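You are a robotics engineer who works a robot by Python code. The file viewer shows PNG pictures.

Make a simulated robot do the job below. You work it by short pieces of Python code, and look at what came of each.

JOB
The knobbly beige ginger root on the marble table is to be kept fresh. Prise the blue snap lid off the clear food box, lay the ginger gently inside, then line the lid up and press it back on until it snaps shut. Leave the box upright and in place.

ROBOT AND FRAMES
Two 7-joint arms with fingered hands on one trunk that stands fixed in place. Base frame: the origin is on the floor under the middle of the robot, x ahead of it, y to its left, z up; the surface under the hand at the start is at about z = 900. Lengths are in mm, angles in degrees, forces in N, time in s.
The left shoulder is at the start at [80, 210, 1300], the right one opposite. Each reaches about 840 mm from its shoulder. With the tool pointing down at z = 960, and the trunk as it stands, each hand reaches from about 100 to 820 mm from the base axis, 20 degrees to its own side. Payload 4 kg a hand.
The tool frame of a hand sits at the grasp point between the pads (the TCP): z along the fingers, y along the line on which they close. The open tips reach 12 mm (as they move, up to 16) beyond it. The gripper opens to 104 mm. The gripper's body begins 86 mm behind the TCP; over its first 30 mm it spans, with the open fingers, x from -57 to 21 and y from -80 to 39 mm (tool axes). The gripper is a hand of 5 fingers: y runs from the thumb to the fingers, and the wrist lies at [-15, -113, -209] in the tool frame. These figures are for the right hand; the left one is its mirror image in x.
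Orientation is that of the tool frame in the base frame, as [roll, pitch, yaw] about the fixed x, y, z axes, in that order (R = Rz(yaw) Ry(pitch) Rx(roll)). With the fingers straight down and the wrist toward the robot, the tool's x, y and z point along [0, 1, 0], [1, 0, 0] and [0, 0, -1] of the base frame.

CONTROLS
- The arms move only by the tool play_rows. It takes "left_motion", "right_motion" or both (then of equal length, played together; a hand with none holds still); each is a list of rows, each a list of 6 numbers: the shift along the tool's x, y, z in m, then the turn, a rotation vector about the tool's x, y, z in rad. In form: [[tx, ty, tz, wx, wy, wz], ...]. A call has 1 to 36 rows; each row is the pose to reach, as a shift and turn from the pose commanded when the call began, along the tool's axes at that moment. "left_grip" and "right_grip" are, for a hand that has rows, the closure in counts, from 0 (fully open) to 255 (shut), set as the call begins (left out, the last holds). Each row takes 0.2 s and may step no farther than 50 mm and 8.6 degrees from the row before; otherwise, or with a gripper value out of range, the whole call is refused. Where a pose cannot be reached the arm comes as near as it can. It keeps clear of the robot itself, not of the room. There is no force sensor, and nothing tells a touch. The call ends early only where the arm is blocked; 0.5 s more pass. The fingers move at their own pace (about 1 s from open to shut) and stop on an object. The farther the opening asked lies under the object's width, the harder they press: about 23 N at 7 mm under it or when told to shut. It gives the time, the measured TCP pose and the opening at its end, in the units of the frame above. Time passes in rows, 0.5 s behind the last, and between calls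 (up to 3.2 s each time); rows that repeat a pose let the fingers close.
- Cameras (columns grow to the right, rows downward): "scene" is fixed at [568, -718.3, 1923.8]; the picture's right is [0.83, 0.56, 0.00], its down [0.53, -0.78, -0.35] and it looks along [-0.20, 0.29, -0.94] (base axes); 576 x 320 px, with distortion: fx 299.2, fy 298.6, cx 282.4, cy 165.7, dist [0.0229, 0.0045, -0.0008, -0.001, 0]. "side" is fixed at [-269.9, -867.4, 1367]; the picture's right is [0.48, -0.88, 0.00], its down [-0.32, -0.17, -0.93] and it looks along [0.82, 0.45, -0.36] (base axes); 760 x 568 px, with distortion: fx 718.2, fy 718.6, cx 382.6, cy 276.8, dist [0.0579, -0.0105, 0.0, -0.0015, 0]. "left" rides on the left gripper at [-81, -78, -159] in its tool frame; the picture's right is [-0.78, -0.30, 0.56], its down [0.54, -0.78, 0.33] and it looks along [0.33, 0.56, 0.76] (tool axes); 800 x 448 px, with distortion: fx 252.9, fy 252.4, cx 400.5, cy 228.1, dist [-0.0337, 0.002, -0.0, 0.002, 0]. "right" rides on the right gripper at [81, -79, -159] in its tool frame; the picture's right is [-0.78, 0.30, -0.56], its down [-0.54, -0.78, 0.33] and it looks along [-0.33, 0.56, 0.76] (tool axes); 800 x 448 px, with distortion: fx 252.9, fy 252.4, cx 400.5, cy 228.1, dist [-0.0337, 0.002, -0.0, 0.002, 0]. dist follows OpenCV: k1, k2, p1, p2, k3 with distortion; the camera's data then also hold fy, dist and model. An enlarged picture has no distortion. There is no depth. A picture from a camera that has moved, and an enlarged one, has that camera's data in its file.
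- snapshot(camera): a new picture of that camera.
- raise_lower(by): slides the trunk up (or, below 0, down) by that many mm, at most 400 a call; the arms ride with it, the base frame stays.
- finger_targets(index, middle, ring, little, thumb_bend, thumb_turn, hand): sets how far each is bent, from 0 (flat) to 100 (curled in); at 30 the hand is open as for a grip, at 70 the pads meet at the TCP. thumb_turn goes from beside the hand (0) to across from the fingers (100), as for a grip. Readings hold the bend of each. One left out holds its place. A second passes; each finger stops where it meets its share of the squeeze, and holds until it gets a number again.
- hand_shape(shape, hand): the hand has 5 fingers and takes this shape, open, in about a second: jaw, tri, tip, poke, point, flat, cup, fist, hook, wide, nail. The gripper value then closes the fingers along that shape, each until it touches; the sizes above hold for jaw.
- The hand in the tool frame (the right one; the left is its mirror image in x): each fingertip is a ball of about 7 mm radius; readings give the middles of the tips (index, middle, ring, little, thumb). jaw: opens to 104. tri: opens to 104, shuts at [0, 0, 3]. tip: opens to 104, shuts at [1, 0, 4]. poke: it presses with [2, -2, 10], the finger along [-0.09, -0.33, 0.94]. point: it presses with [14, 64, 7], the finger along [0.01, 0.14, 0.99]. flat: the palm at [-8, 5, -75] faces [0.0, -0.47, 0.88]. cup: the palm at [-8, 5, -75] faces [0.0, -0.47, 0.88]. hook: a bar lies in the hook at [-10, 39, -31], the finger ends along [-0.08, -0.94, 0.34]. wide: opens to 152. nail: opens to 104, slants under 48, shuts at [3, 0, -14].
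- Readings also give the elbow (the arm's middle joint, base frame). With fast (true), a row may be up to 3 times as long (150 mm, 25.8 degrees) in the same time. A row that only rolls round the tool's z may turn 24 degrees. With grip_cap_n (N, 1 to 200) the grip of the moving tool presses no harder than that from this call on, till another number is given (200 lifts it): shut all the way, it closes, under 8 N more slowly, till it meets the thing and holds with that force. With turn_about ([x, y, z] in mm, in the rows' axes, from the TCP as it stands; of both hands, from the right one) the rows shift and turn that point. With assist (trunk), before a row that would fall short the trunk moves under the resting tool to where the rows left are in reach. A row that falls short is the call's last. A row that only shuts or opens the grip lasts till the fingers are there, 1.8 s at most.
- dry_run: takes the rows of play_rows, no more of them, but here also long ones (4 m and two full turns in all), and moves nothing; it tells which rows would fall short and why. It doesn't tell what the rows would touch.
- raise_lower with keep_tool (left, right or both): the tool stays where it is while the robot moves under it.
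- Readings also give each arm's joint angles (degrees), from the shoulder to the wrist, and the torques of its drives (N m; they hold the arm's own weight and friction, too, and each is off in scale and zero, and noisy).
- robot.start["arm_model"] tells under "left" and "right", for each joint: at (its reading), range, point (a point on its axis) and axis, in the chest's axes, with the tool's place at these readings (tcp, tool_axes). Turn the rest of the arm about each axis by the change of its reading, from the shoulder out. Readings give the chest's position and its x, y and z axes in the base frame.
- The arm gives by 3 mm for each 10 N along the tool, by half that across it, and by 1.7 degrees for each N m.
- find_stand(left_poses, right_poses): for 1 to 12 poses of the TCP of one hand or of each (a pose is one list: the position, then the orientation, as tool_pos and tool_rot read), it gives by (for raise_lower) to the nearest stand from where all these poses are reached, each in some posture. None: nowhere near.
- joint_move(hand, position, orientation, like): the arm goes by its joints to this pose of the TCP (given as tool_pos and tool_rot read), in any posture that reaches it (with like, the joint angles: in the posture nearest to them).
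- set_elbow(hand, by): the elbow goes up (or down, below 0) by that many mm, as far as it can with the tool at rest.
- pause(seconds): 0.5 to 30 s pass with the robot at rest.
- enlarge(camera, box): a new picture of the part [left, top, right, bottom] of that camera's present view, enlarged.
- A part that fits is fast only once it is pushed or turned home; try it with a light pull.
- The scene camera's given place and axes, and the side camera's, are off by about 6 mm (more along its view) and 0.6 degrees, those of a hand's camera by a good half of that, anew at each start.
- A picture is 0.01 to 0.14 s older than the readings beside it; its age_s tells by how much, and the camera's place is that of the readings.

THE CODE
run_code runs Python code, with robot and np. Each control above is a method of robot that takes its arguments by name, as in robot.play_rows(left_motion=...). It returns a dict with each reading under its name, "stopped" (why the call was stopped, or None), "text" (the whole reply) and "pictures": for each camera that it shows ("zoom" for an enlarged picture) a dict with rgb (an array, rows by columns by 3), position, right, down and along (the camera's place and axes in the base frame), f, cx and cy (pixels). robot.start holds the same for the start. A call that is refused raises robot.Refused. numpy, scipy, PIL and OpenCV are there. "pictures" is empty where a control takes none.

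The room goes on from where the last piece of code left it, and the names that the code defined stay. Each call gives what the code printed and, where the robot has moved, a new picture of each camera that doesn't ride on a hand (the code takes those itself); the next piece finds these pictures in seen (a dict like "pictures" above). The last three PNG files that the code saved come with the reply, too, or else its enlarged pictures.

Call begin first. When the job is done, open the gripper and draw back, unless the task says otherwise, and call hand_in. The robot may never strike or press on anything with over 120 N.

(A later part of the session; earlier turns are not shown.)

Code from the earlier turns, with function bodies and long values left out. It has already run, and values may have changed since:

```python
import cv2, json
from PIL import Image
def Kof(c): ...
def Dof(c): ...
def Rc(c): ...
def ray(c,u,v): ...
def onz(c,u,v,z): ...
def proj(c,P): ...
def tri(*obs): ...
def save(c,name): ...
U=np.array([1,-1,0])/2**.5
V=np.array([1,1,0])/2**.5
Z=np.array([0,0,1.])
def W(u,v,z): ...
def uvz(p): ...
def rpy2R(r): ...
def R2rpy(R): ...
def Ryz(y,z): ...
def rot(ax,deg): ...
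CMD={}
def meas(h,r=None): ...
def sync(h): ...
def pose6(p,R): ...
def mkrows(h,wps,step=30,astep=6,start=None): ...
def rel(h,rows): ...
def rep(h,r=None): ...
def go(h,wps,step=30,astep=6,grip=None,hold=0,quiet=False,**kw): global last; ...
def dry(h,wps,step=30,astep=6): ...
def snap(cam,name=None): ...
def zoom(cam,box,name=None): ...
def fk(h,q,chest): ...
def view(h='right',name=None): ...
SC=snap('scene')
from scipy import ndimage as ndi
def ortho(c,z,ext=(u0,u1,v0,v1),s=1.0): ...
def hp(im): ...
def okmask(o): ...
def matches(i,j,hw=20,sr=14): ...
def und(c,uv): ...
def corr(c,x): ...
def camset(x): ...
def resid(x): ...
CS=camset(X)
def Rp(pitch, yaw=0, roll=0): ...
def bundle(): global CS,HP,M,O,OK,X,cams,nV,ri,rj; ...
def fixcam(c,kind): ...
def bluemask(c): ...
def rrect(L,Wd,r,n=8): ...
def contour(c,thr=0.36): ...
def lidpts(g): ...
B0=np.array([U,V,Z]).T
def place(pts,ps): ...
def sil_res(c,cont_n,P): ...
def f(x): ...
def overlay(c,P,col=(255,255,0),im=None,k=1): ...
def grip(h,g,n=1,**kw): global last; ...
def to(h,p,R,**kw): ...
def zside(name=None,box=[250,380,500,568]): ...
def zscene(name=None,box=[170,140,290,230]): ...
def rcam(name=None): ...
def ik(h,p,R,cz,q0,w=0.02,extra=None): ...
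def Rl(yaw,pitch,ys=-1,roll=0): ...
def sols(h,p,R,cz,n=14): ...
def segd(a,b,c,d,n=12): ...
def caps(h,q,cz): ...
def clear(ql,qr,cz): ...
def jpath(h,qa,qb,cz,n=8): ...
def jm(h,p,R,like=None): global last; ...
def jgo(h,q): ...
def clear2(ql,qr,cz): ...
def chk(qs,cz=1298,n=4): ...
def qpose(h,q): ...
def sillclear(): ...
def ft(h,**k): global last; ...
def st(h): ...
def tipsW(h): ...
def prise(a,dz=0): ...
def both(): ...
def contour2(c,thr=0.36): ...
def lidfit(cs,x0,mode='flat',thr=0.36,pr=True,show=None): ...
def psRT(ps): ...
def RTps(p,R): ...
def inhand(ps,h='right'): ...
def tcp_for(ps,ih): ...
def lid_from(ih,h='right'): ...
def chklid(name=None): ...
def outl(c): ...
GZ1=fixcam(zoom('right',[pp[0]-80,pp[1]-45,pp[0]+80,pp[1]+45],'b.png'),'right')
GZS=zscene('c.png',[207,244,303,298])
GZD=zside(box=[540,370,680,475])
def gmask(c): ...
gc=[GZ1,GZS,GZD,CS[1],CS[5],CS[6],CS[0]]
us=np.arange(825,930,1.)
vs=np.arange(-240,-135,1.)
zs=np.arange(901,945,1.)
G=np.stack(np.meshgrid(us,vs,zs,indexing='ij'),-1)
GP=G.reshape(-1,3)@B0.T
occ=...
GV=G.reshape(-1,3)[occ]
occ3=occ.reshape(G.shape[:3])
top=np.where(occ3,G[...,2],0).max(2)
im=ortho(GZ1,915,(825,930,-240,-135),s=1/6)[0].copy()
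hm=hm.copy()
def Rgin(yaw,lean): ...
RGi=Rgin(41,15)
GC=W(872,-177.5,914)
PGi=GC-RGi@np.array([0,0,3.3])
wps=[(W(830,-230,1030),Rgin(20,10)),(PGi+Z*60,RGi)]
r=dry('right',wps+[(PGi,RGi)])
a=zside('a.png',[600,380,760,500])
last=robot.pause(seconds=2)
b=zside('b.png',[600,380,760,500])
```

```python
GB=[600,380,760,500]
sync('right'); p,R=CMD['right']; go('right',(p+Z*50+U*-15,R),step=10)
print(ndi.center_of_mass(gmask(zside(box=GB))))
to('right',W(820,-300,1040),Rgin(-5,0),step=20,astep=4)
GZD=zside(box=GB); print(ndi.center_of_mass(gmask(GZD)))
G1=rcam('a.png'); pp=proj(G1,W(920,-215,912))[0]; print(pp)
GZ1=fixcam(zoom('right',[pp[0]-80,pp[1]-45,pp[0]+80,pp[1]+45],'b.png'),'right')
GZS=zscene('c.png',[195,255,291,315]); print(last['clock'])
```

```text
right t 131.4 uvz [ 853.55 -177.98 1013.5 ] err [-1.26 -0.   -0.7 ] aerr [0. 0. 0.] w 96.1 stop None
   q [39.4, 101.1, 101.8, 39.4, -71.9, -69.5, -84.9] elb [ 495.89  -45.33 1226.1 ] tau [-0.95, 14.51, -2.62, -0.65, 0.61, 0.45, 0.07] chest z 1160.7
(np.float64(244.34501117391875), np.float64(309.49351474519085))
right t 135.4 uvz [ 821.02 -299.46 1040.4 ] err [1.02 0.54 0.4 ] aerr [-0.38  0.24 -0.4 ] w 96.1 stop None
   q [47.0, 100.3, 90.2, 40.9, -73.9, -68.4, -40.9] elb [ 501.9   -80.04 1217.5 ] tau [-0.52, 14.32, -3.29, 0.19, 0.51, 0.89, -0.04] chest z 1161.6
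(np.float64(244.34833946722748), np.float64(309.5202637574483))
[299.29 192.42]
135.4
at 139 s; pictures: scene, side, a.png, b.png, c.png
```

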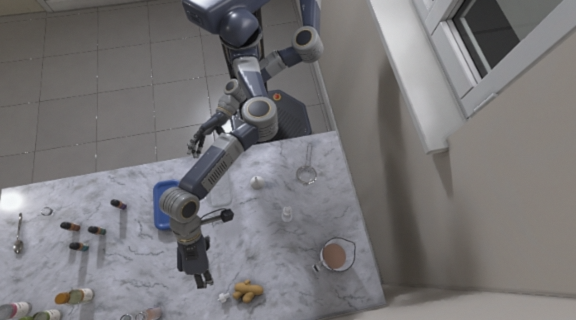

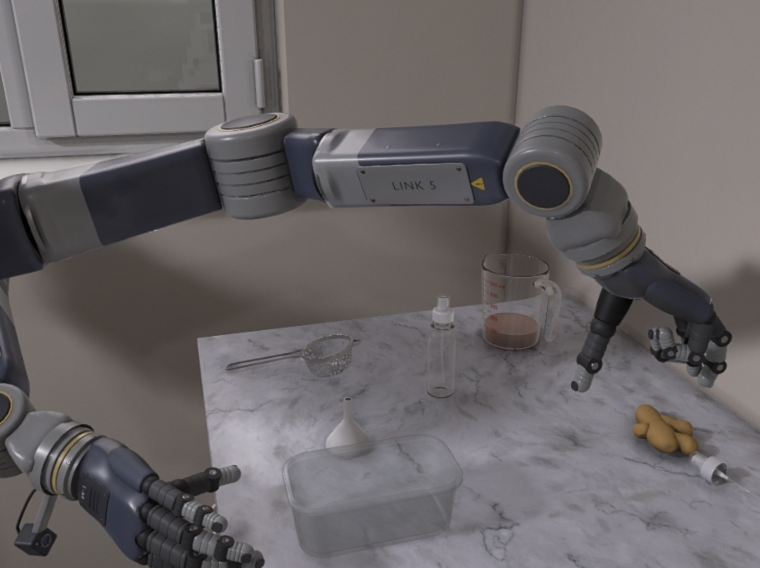

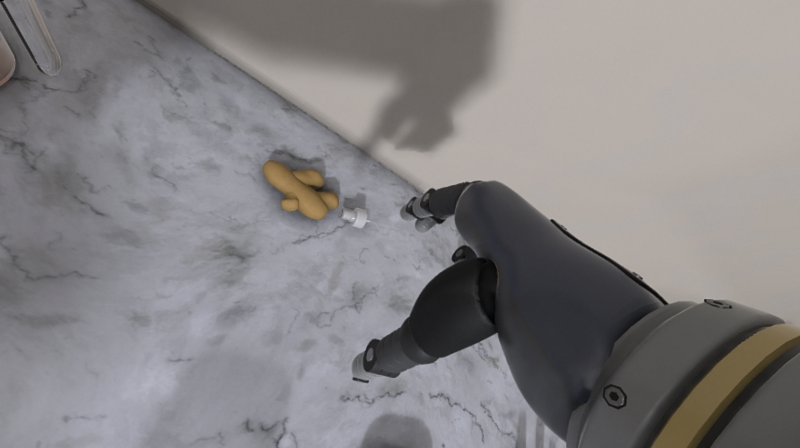

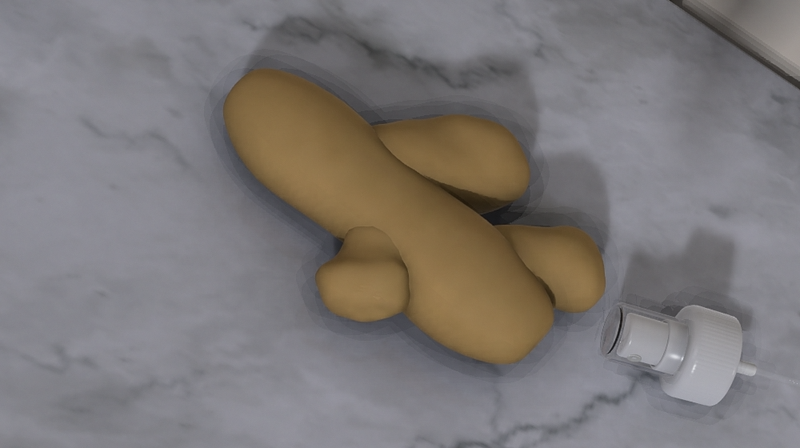

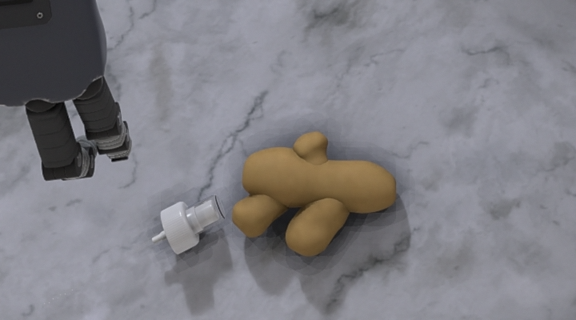

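```python
def carve(gc,ext,name='a.png',cam=None):
    us=np.arange(ext[0],ext[1],1.);vs=np.arange(ext[2],ext[3],1.);zz=np.arange(901,940,1.)
    G=np.stack(np.meshgrid(us,vs,zz,indexing='ij'),-1); GP=G.reshape(-1,3)@B0.T
    occ=np.ones(len(GP),bool)
    for k,c in enumerate(gc):
        m=ndi.binary_dilation(gmask(c),iterations=2); uv=np.round(proj(c,GP)).astype(int)
        ins=(uv[:,0]>=0)&(uv[:,0]<m.shape[1])&(uv[:,1]>=0)&(uv[:,1]<m.shape[0])
        o=np.zeros(len(GP),bool); o[ins]=m[uv[ins,1],uv[ins,0]]; occ&=o
    GV=G.reshape(-1,3)[occ]; print(len(GV),GV.mean(0),GV.min(0),GV.max(0))
    ims=[]
    for c in gc[:2]:
        im=ortho(c,914,ext,s=1/5)[0].copy(); H,Wd=im.shape[:2]
        for g in range(ext[0],ext[1],10): cv2.line(im,(0,(g-ext[0])*5),(Wd,(g-ext[0])*5),(255,255,255),1); cv2.putText(im,str(g),(0,(g-ext[0])*5-2),0,.4,(255,255,0))
        for g in range(ext[2],ext[3],10): cv2.line(im,((g-ext[2])*5,0),((g-ext[2])*5,H),(255,255,255),1); cv2.putText(im,str(g),((g-ext[2])*5,10),0,.4,(255,255,0))
        ims.append(im)
    Image.fromarray(np.hstack(ims)).save(name); return GV
GV=carve([GZ1,GZS,GZD],(870,980,-300,-150))
for a in range(0,180,10):
    d=np.array([np.cos(np.radians(a)),np.sin(np.radians(a))]); s=GV[:,:2]@d; print(a,round(s.max()-s.min()),end=' | ')
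print('\nwall',[uvz(onz(GZ1,*p,901)) for p in [(672,5),(795,88)]])
print('far lobe',uvz(tri((GZ1,272,118),(GZS,368,186),(GZD,222,166))[0]),'near lobe',uvz(tri((GZ1,497,310),(GZS,268,172),(GZD,318,292))[0]))
robot.pause(seconds=0.5);
```

```text
110267 [ 921.82 -218.53  917.47] [ 891. -263.  901.] [ 959. -167.  939.]
0 68 | 10 67 | 20 69 | 30 76 | 40 83 | 50 88 | 60 91 | 70 93 | 80 96 | 90 96 | 100 95 | 110 92 | 120 86 | 130 78 | 140 70 | 150 67 | 160 69 | 170 69 | 
wall [array([1041.61, -248.24,  901.  ]), array([1041.96, -294.36,  901.  ])]
far lobe [ 927.85 -180.57  912.23] near lobe [ 909.74 -240.29  916.28]
at 142 s; pictures: scene, side, a.png
```

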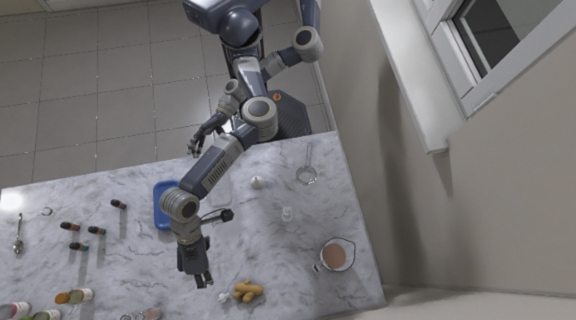

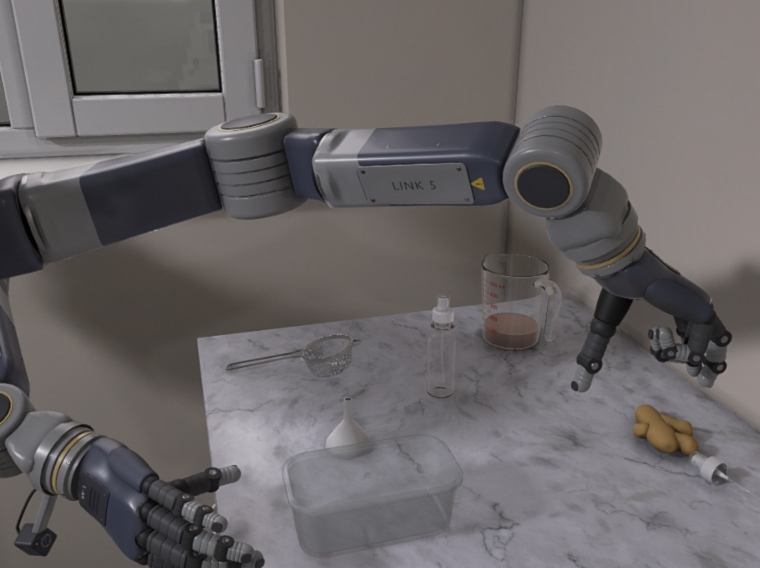

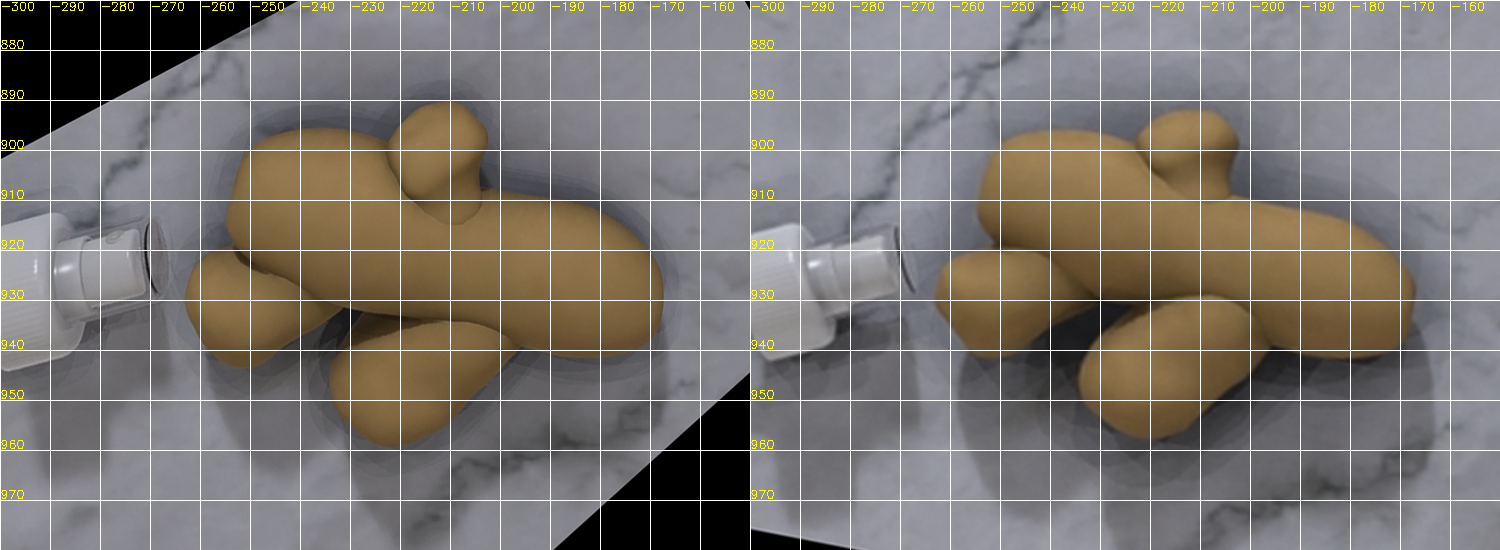

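```python
last=robot.hand_shape(shape='tip',hand='right'); st('right')
grip('right',115)
RT=Rp(9,-10); tp=np.array(last['right_fingertips']); 
LOBE=W(925.5,-187,915); PT=LOBE-RT@np.array([0.5,0,3.3])
sync('right')
wps=[(W(880,-220,1010),RT),(PT+Z*50,RT)]
r=dry('right',wps+[(PT,RT)],step=20)
if 'every row' in r['text']:
    go('right',wps,step=20); print(tipsW('right'))
print(ndi.center_of_mass(gmask(zside(box=GB))))
rcam('a.png'); zside('b.png',[540,320,760,490])
```

```text
[[1.1, 57.6, 1.6], [-9.9, -4.3, -42.3], [-25.0, -6.8, -56.1], [-36.3, -8.0, -61.8], [-0.1, -60.0, 1.1]] [30.0, 90.0, 95.0, 96.0, 34.0, 97.0] 98.7
right grip 115 w 54.4 tips [[0.7, 35.0, 4.1], [-8.6, -4.2, -46.8], [-25.1, -7.5, -56.1], [-36.9, -7.3, -62.3], [0.4, -35.0, 2.4]] bend [48.0, 93.0, 95.0, 96.0, 51.0, 100.0] None
13 every row is in reach
right fingertips at the last pose, as now bent (base frame): [[543.0, -813.0, 922.0], [508.0, -780.0, 967.0], [493.0, -786.0, 975.0], [482.0, -791.0, 981.0], [503.0, -757.0, 912.0]]
right t 148.3 uvz [ 923.06 -186.11  969.5 ] err [-1.85  1.29  1.24] aerr [-0.08  0.12 -0.  ] w 54.7 stop None
   q [40.3, 88.6, 85.2, 26.2, -73.7, -45.9, -16.0] elb [ 500.63  -45.82 1155.5 ] tau [-0.99, 15.47, -1.33, 1.74, 0.24, 1.32, -0.03] chest z 1163.8
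[[ 958.26 -192.01  971.04]
 [ 910.36 -192.52 1015.1 ]
 [ 902.87 -207.94 1023.81]
 [ 900.07 -219.42 1029.98]
 [ 887.64 -179.98  960.53]]
(np.float64(244.3568845740834), np.float64(309.4993754246017))
at 148 s; pictures: scene, side, a.png, b.png
```

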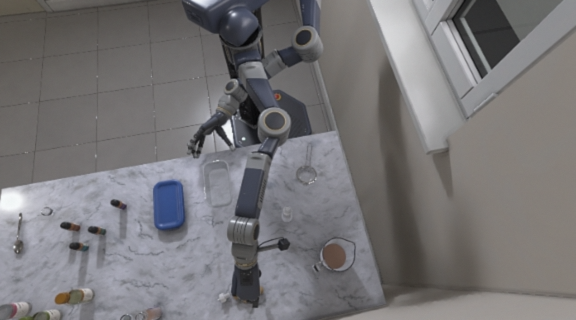

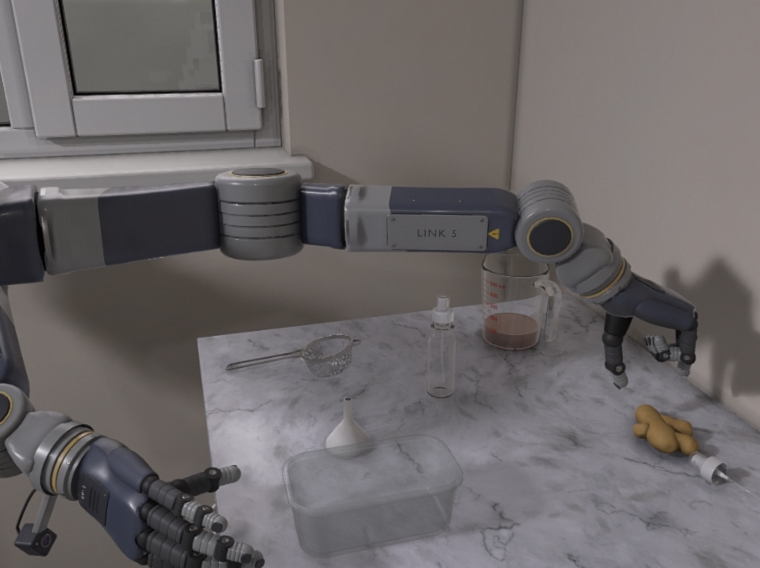

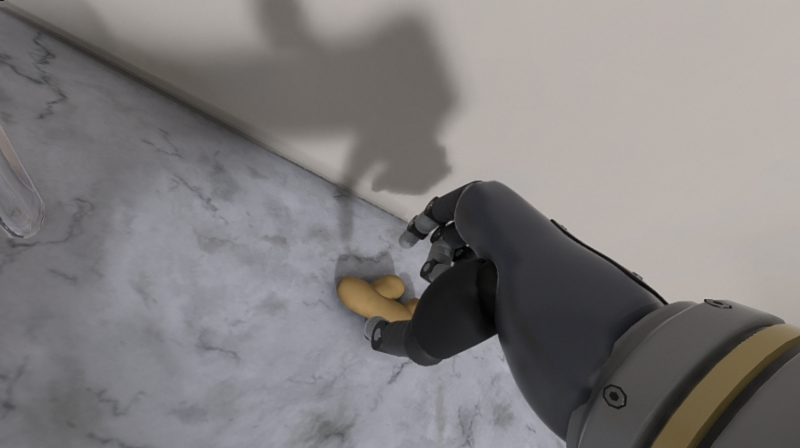

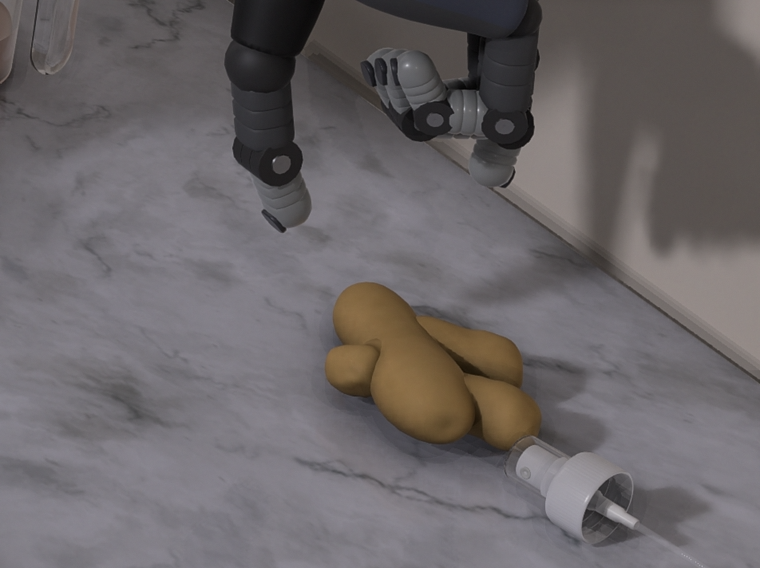

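```python
grip('right',122)
to('right',PT+Z*22,RT,step=8); print(ndi.center_of_mass(gmask(zside(box=GB))))
to('right',PT+Z*6,RT,step=6)
to('right',PT,RT,step=3); print(tipsW('right'))
rcam('a.png'); zside('b.png',[560,350,760,500])
```

```text
right grip 122 w 54.9 tips [[0.2, 33.6, 3.7], [-8.6, -4.2, -46.8], [-25.1, -7.5, -56.1], [-36.9, -7.3, -62.3], [-0.1, -34.1, 3.0]] bend [49.0, 93.0, 95.0, 96.0, 49.0, 100.0] None
right t 149.9 uvz [ 925.53 -186.61  938.7 ] err [ 0.63  0.8  -1.56] aerr [0.12 0.08 0.1 ] w 54.4 stop None
   q [41.4, 85.5, 84.9, 24.1, -72.5, -42.9, -15.5] elb [ 502.97  -51.12 1139.1 ] tau [-0.95, 15.56, -1.47, 2.0, 0.18, 1.16, -0.02] chest z 1163.8
(np.float64(244.4726499100759), np.float64(309.6217923410975))
right t 150.9 uvz [ 924.75 -188.37  924.6 ] err [-0.15 -0.97  0.34] aerr [0.12 0.08 0.1 ] w 54.4 stop None
   q [41.5, 84.1, 85.0, 24.1, -71.6, -41.6, -16.0] elb [ 502.54  -54.52 1133.9 ] tau [-0.1, 15.21, -1.95, 1.41, 0.14, 1.3, 0.06] chest z 1163.8
right t 151.8 uvz [ 923.76 -186.11  920.3 ] err [-1.14  1.29  2.04] aerr [0.02 0.1  0.1 ] w 54.4 stop None
   q [41.5, 83.5, 84.8, 23.5, -71.6, -41.0, -15.4] elb [ 501.13  -55.51 1128.1 ] tau [-0.17, 15.51, -1.46, 1.75, 0.2, 1.2, 0.0] chest z 1163.8
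[[ 957.06 -191.72  921.84]
 [ 911.07 -192.62  965.89]
 [ 903.6  -208.07  974.56]
 [ 900.82 -219.56  980.72]
 [ 891.02 -180.5   912.06]]
at 152 s; pictures: scene, side, a.png, b.png
```

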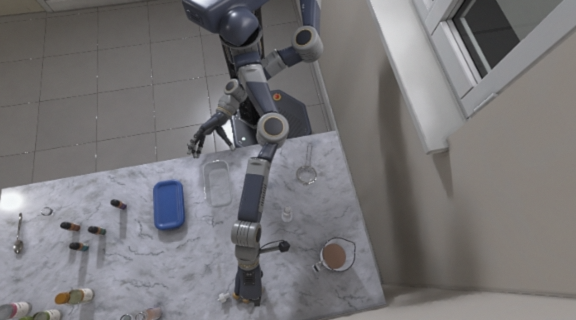

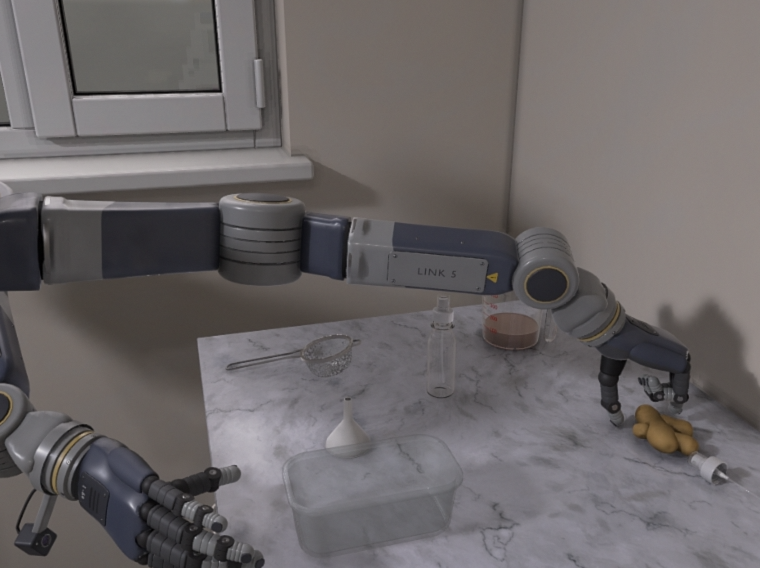

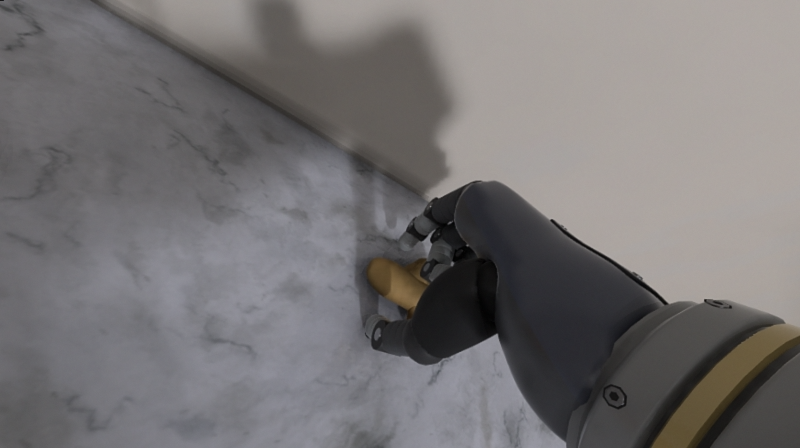

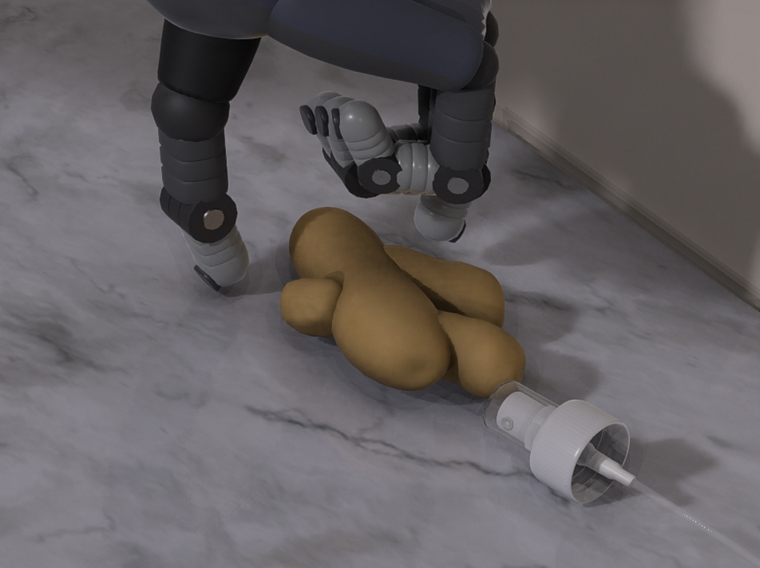

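```python
grip('right',152)
p,R=CMD['right']; go('right',(p-Z*2.5+U*0.5,R),step=2); print(tipsW('right')[[0,4]])
grip('right',255,n=6,grip_cap_n=14); print(tipsW('right')[[0,4]])
zside('a.png',[560,350,760,500])
p,R=CMD['right']; go('right',(p+Z*14+V*4-U*4,R),step=4); st('right')
zside('b.png',[560,350,760,500]); rcam('c.png');
```

```text
right grip 152 w 37.9 tips [[-0.1, 27.5, 3.0], [-8.6, -4.2, -46.8], [-24.2, -6.8, -54.9], [-35.8, -7.7, -61.9], [-0.4, -28.8, 2.5]] bend [54.0, 93.0, 95.0, 96.0, 55.0, 100.0] None
right t 153.4 uvz [ 925.25 -185.9   917.7 ] err [-0.16  1.5   1.94] aerr [0.02 0.1  0.1 ] w 38.6 stop None
   q [41.8, 83.3, 84.7, 23.0, -71.7, -40.7, -15.1] elb [ 502.05  -56.85 1127.5 ] tau [-0.48, 15.17, -1.38, 1.82, 0.18, 1.3, -0.01] chest z 1163.8
[[ 952.61 -190.07  918.09]
 [ 896.17 -181.13  910.05]]
right grip 255 w 14.8 tips [[0.6, 11.1, 3.8], [-7.7, -2.0, -58.7], [-25.5, -4.9, -65.0], [-37.4, -6.5, -70.3], [-1.3, -16.6, 2.0]] bend [66.0, 100.0, 100.0, 100.0, 62.0, 100.0] None
[[ 936.1  -187.08  916.38]
 [ 908.55 -184.2   913.83]]
right t 157.5 uvz [ 919.95 -183.85  931.7 ] err [-1.46 -0.45  1.94] aerr [0.12 0.08 0.1 ] w 13.4 stop None
   q [39.4, 84.5, 84.9, 27.4, -70.4, -42.6, -17.5] elb [ 499.78  -44.41 1133.6 ] tau [0.04, 15.79, -1.93, 1.52, 0.21, 1.16, -0.05] chest z 1163.8
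[[0.6, 11.1, 3.8], [-7.7, -2.0, -58.7], [-25.5, -4.9, -65.0], [-37.4, -6.5, -70.3], [1.4, -15.5, 1.9]] [67.0, 100.0, 100.0, 100.0, 63.0, 100.0] 13.4
at 158 s; pictures: scene, side, a.png, b.png, c.png
```

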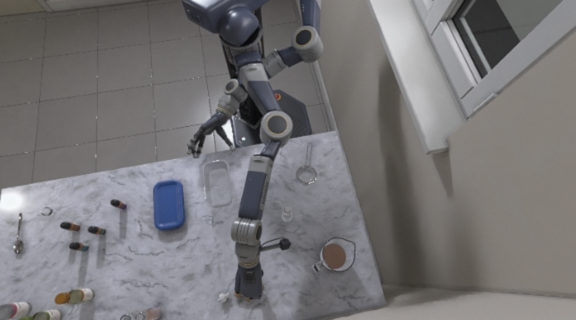

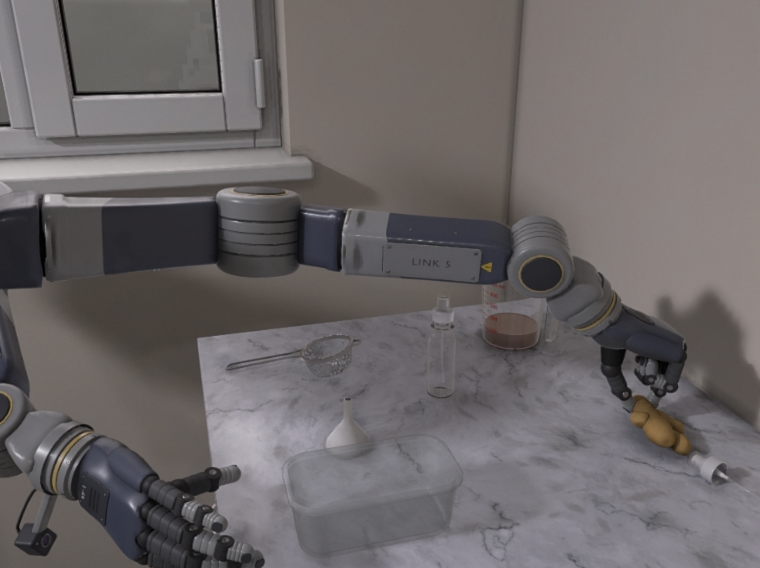

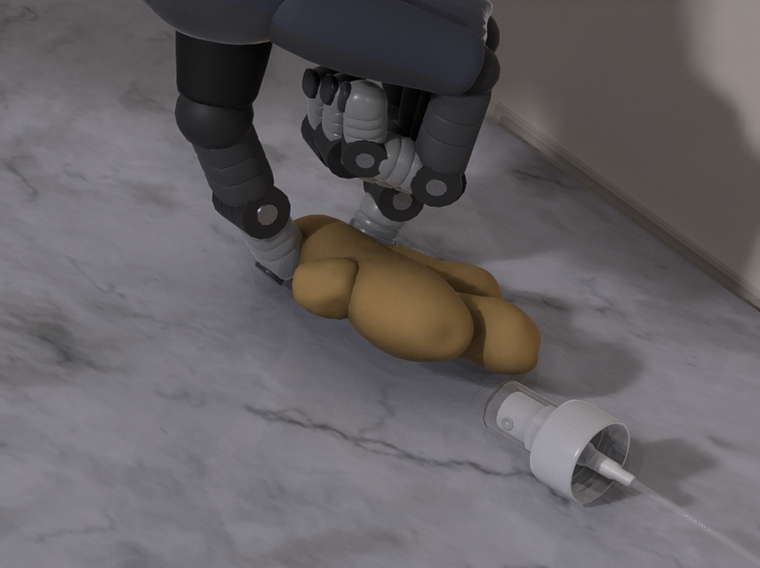

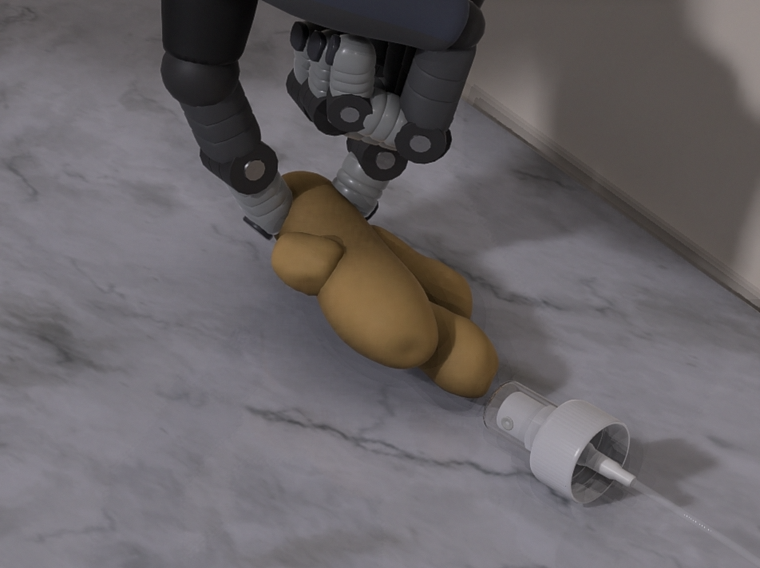

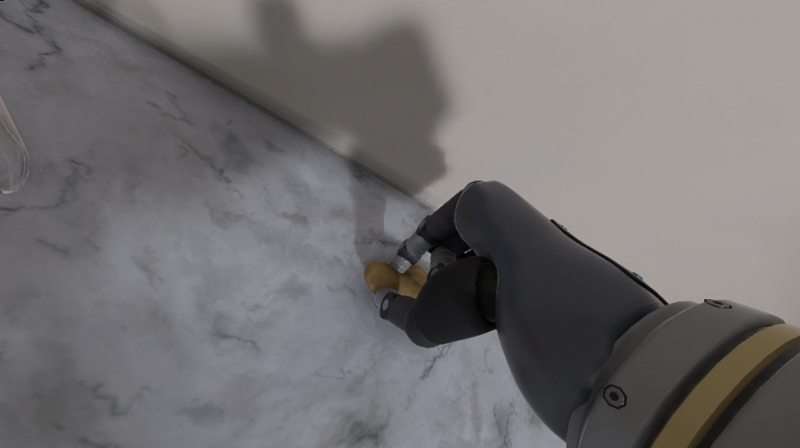

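```python
sync('right'); p,R=CMD['right']
go('right',(W(875,-190,931),R),step=8); st('right'); zside('a.png',[520,330,760,510])
```

```text
right t 159.1 uvz [ 875.47 -189.72  929.3 ] err [ 0.47  0.28 -1.7 ] aerr [-0.02 -0.1  -0.  ] w 13.3 stop None
   q [29.8, 85.9, 91.7, 49.0, -63.5, -45.2, -35.1] elb [ 488.33    6.93 1138.8 ] tau [0.06, 14.05, -4.35, 1.06, 0.22, 0.81, 0.08] chest z 1160.5
[[0.6, 11.1, 3.8], [-7.7, -2.0, -58.7], [-25.5, -4.9, -65.0], [-37.4, -6.5, -70.3], [1.4, -15.5, 1.9]] [67.0, 100.0, 100.0, 100.0, 63.0, 100.0] 13.3
at 159 s; pictures: scene, side, a.png
```

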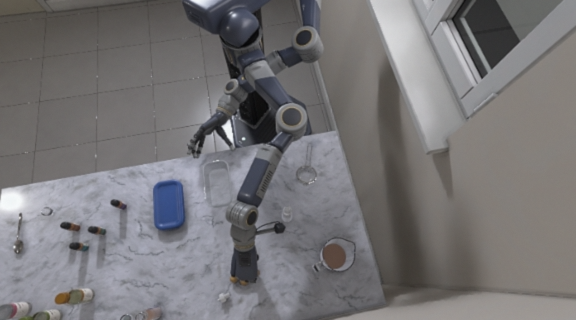

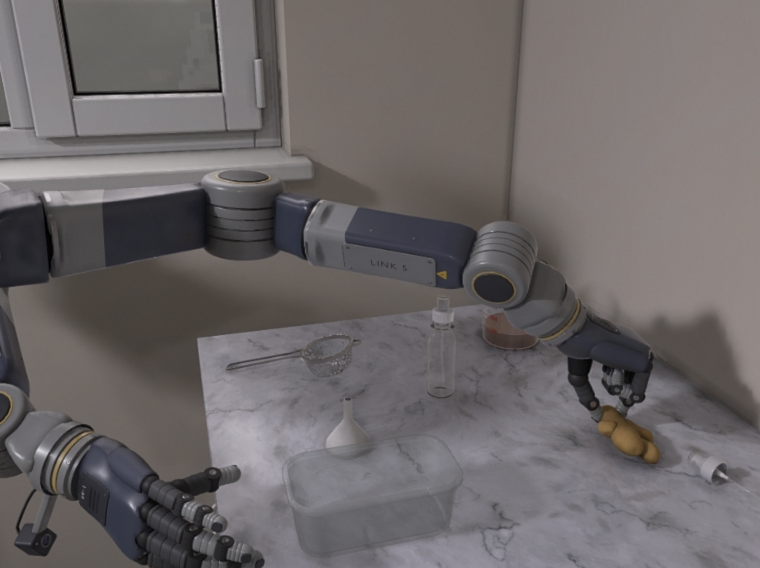

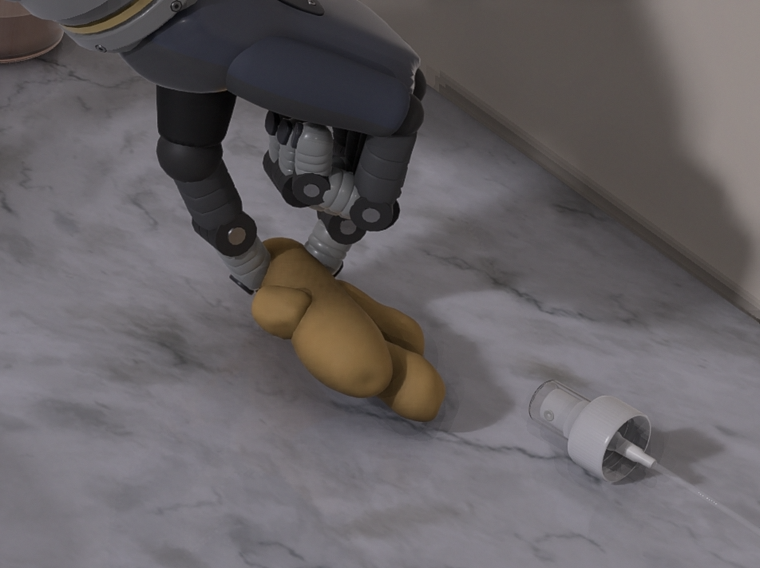

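```python
sync('right')
wps=[(W(840,-235,933),Rp(9,-35)),(W(805,-270,932),Rp(9,-68))]
r=dry('right',wps,step=8,astep=3)
if 'every row' in r['text']: go('right',wps,step=8,astep=3); st('right')
zside('a.png',[440,350,680,530]); rcam('b.png');
```

```text
20 every row is in reach
right fingertips at the last pose, as now bent (base frame): [[376.0, -770.0, 931.0], [377.0, -745.0, 991.0], [362.0, -735.0, 996.0], [352.0, -729.0, 1001.0], [386.0, -746.0, 929.0]]
right t 164.3 uvz [ 806.46 -268.21  932.6 ] err [1.46 1.79 0.6 ] aerr [-0.32 -0.02 -0.2 ] w 11.8 stop None
   q [27.4, 77.7, 72.5, 47.1, -102.6, -60.3, 49.3] elb [ 477.58   16.26 1096.6 ] tau [-0.59, 13.26, -4.6, 2.83, -0.46, 0.72, 0.03] chest z 1165.2
[[0.4, 10.8, 3.7], [-7.7, -2.0, -58.7], [-24.7, -5.2, -66.7], [-37.4, -6.5, -70.3], [1.4, -15.5, 1.9]] [67.0, 100.0, 100.0, 100.0, 63.0, 100.0] 11.8
at 164 s; pictures: scene, side, a.png, b.png
```

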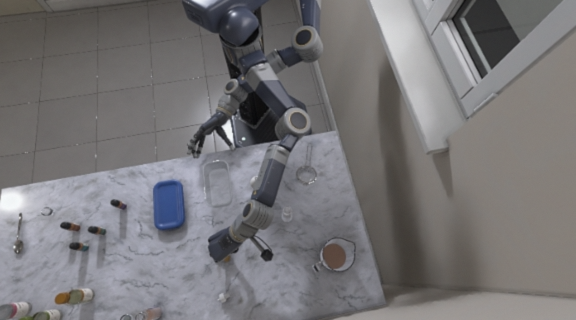

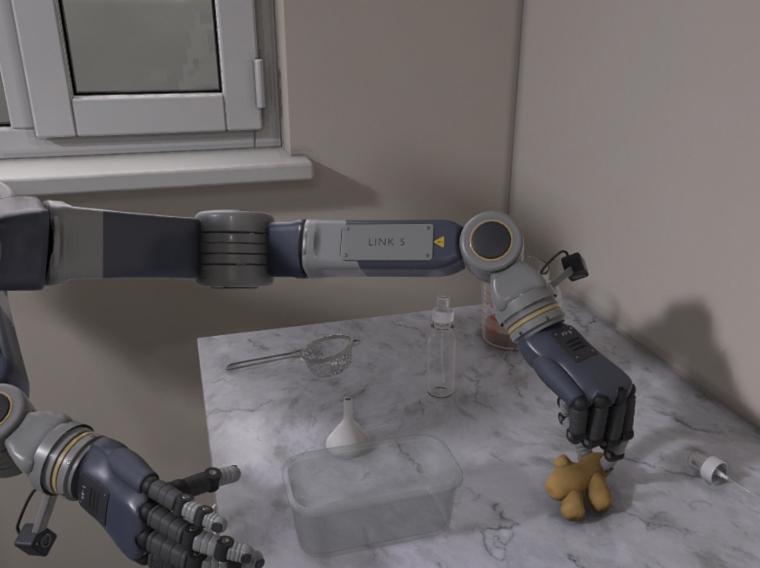

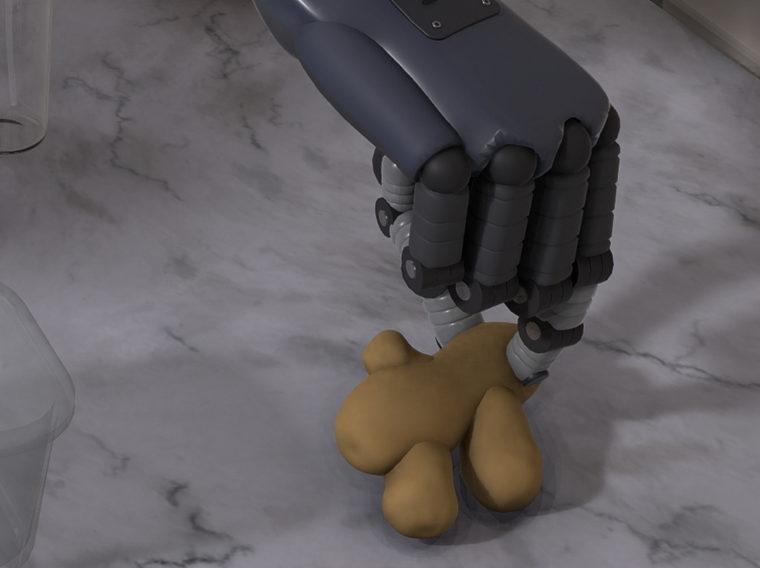

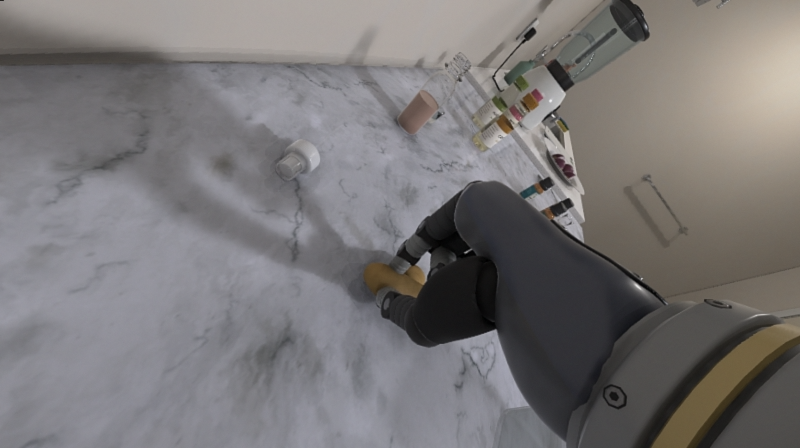

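```python
sync('right'); p,R=CMD['right']
go('right',(p-Z*13,R),step=3); print(tipsW('right')[[0,4]])
grip('right',195); grip('right',165); grip('right',135)
zside('a.png',[440,350,680,530])
p,R=CMD['right']; go('right',(p+Z*70,R),step=12)
last=robot.set_elbow(hand='right',by=90); sync('right'); rep('right')
zside('b.png',[440,350,680,530]);
```

```text
right t 165.8 uvz [ 803.91 -267.78  923.4 ] err [-2.55  0.42  3.8 ] aerr [-0.06 -0.13  0.  ] w 9.9 stop None
   q [27.2, 76.3, 72.6, 47.4, -101.8, -59.4, 49.8] elb [ 475.81   13.08 1087.4 ] tau [0.13, 11.11, -1.98, 3.25, -0.38, -0.28, -0.13] chest z 1165.8
[[ 808.77 -276.97  920.96]
 [ 798.52 -253.5   917.63]]
right grip 195 w 25.2 tips [[0.8, 19.8, 4.1], [-8.0, -4.1, -47.8], [-25.5, -7.5, -57.2], [-37.7, -8.0, -63.8], [0.3, -21.2, 3.1]] bend [59.0, 93.0, 96.0, 97.0, 60.0, 100.0] None
right grip 165 w 34.7 tips [[-0.3, 25.2, 3.6], [-8.0, -4.1, -47.8], [-24.5, -7.1, -54.8], [-36.7, -7.4, -61.6], [0.1, -25.1, 2.8]] bend [56.0, 93.0, 95.0, 96.0, 56.0, 100.0] None
right grip 135 w 47.3 tips [[0.1, 31.5, 4.2], [-8.0, -4.1, -47.8], [-24.5, -7.1, -54.8], [-36.7, -7.4, -61.6], [0.5, -31.8, 2.9]] bend [50.0, 93.0, 95.0, 96.0, 54.0, 100.0] None
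right t 170.5 uvz [ 805.32 -268.35  990.1 ] err [-1.13 -0.14  0.5 ] aerr [ 0.13 -0.06 -0.  ] w 47.3 stop None
   q [27.2, 83.6, 70.8, 48.4, -103.2, -64.8, 44.7] elb [ 481.61   16.9  1125.9 ] tau [-0.51, 13.38, -4.92, 2.22, -0.51, 0.82, 0.06] chest z 1163.8
right t 172.0 uvz [ 805.54 -269.27  991.  ] err [0. 0. 0.] aerr [0. 0. 0.] w 47.3 stop None
   q [26.8, 98.9, 105.9, 48.5, -143.5, -51.6, 54.8] elb [ 479.35   20.29 1217.2 ] tau [-0.64, 12.78, -5.18, -0.65, -0.41, 0.62, 0.0] chest z 1165.9
at 172 s; pictures: scene, side, a.png, b.png
```

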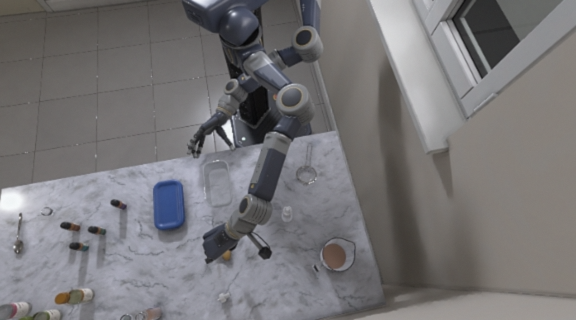

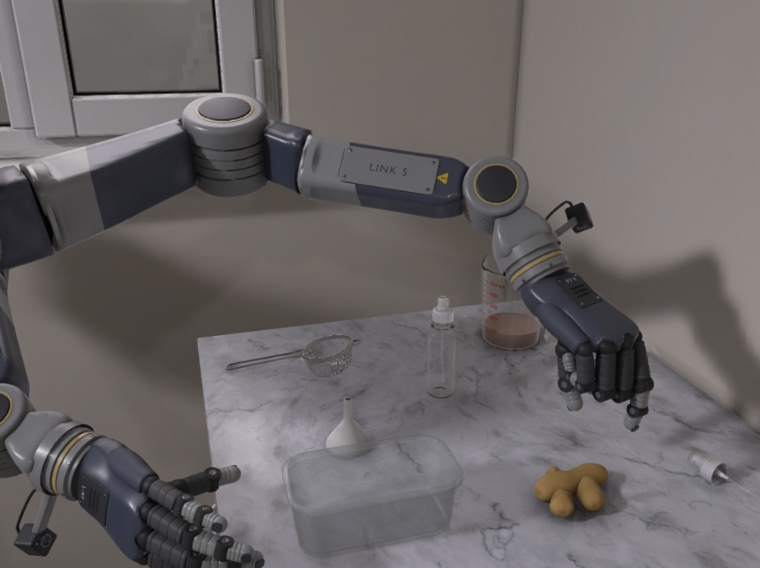

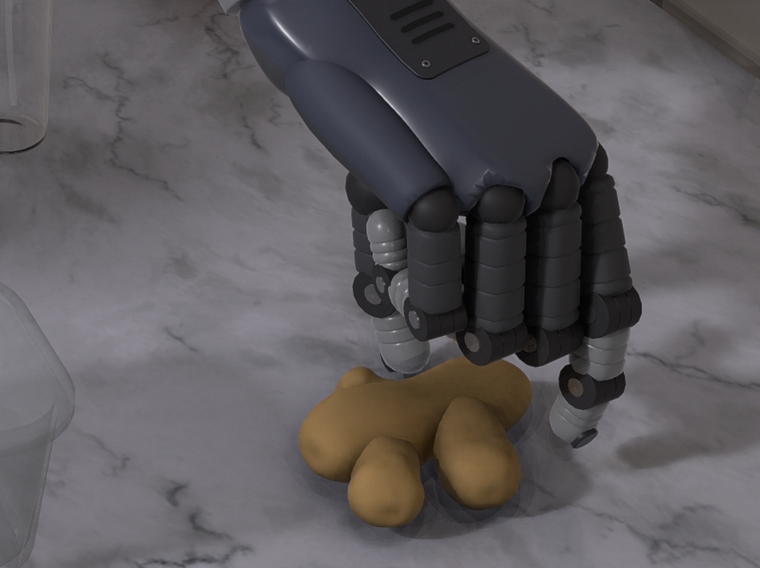

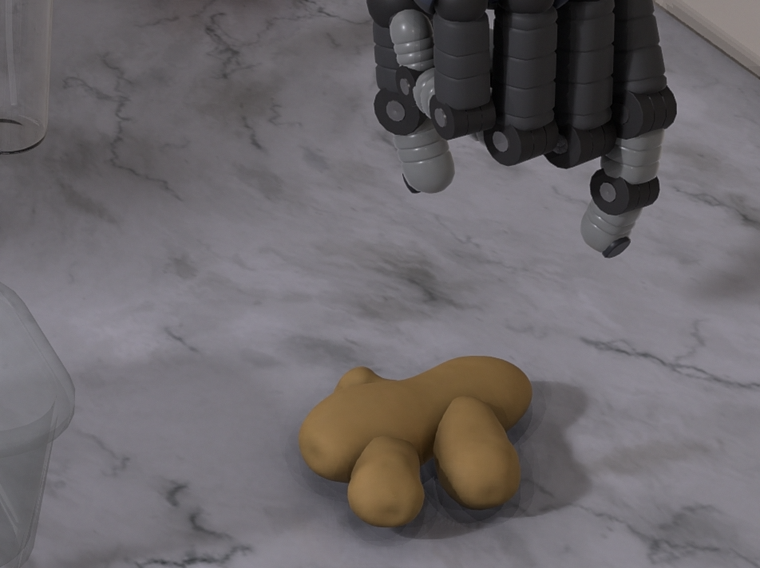

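```python
last=robot.hand_shape(shape='tri',hand='right')
sync('right')
wp=(W(720,-370,1030),Rgin(-10,0))
r=dry('right',wp)
if 'every row' in r['text']: go('right',wp)
G1=rcam('c.png'); pp=proj(G1,W(775,-280,912))[0]; print(pp)
GZ1=fixcam(zoom('right',[pp[0]-90,pp[1]-50,pp[0]+90,pp[1]+50]),'right')
pp=proj(SC,W(775,-280,912))[0]; GZS=zscene(box=[pp[0]-48,pp[1]-27,pp[0]+48,pp[1]+27])
GZD=zside(box=[500,430,640,535])
save(GZS,'b.png')
GV=carve([GZ1,GZS],(720,830,-340,-220))
```

```text
10 every row is in reach
right fingertips at the last pose, as now bent (base frame): [[288.0, -812.0, 1025.0], [273.0, -823.0, 1025.0], [223.0, -779.0, 1084.0], [212.0, -785.0, 1091.0], [213.0, -721.0, 1028.0]]
right t 177.1 uvz [ 719.27 -369.25 1028.8 ] err [-0.73  0.75 -1.2 ] aerr [-0.02 -0.1  -0.  ] w 103.0 stop None
   q [54.1, 78.4, 52.2, 64.8, -31.7, -92.2, -45.0] elb [ 494.13 -121.62 1091.8 ] tau [-1.05, 13.07, -3.6, 3.69, 0.43, 0.91, 0.07] chest z 1167.3
[272.81 218.98]
128411 [ 772.48 -280.72  918.51] [ 732. -317.  901.] [ 823. -249.  939.]
at 177 s; pictures: scene, side, c.png, b.png, a.png
```

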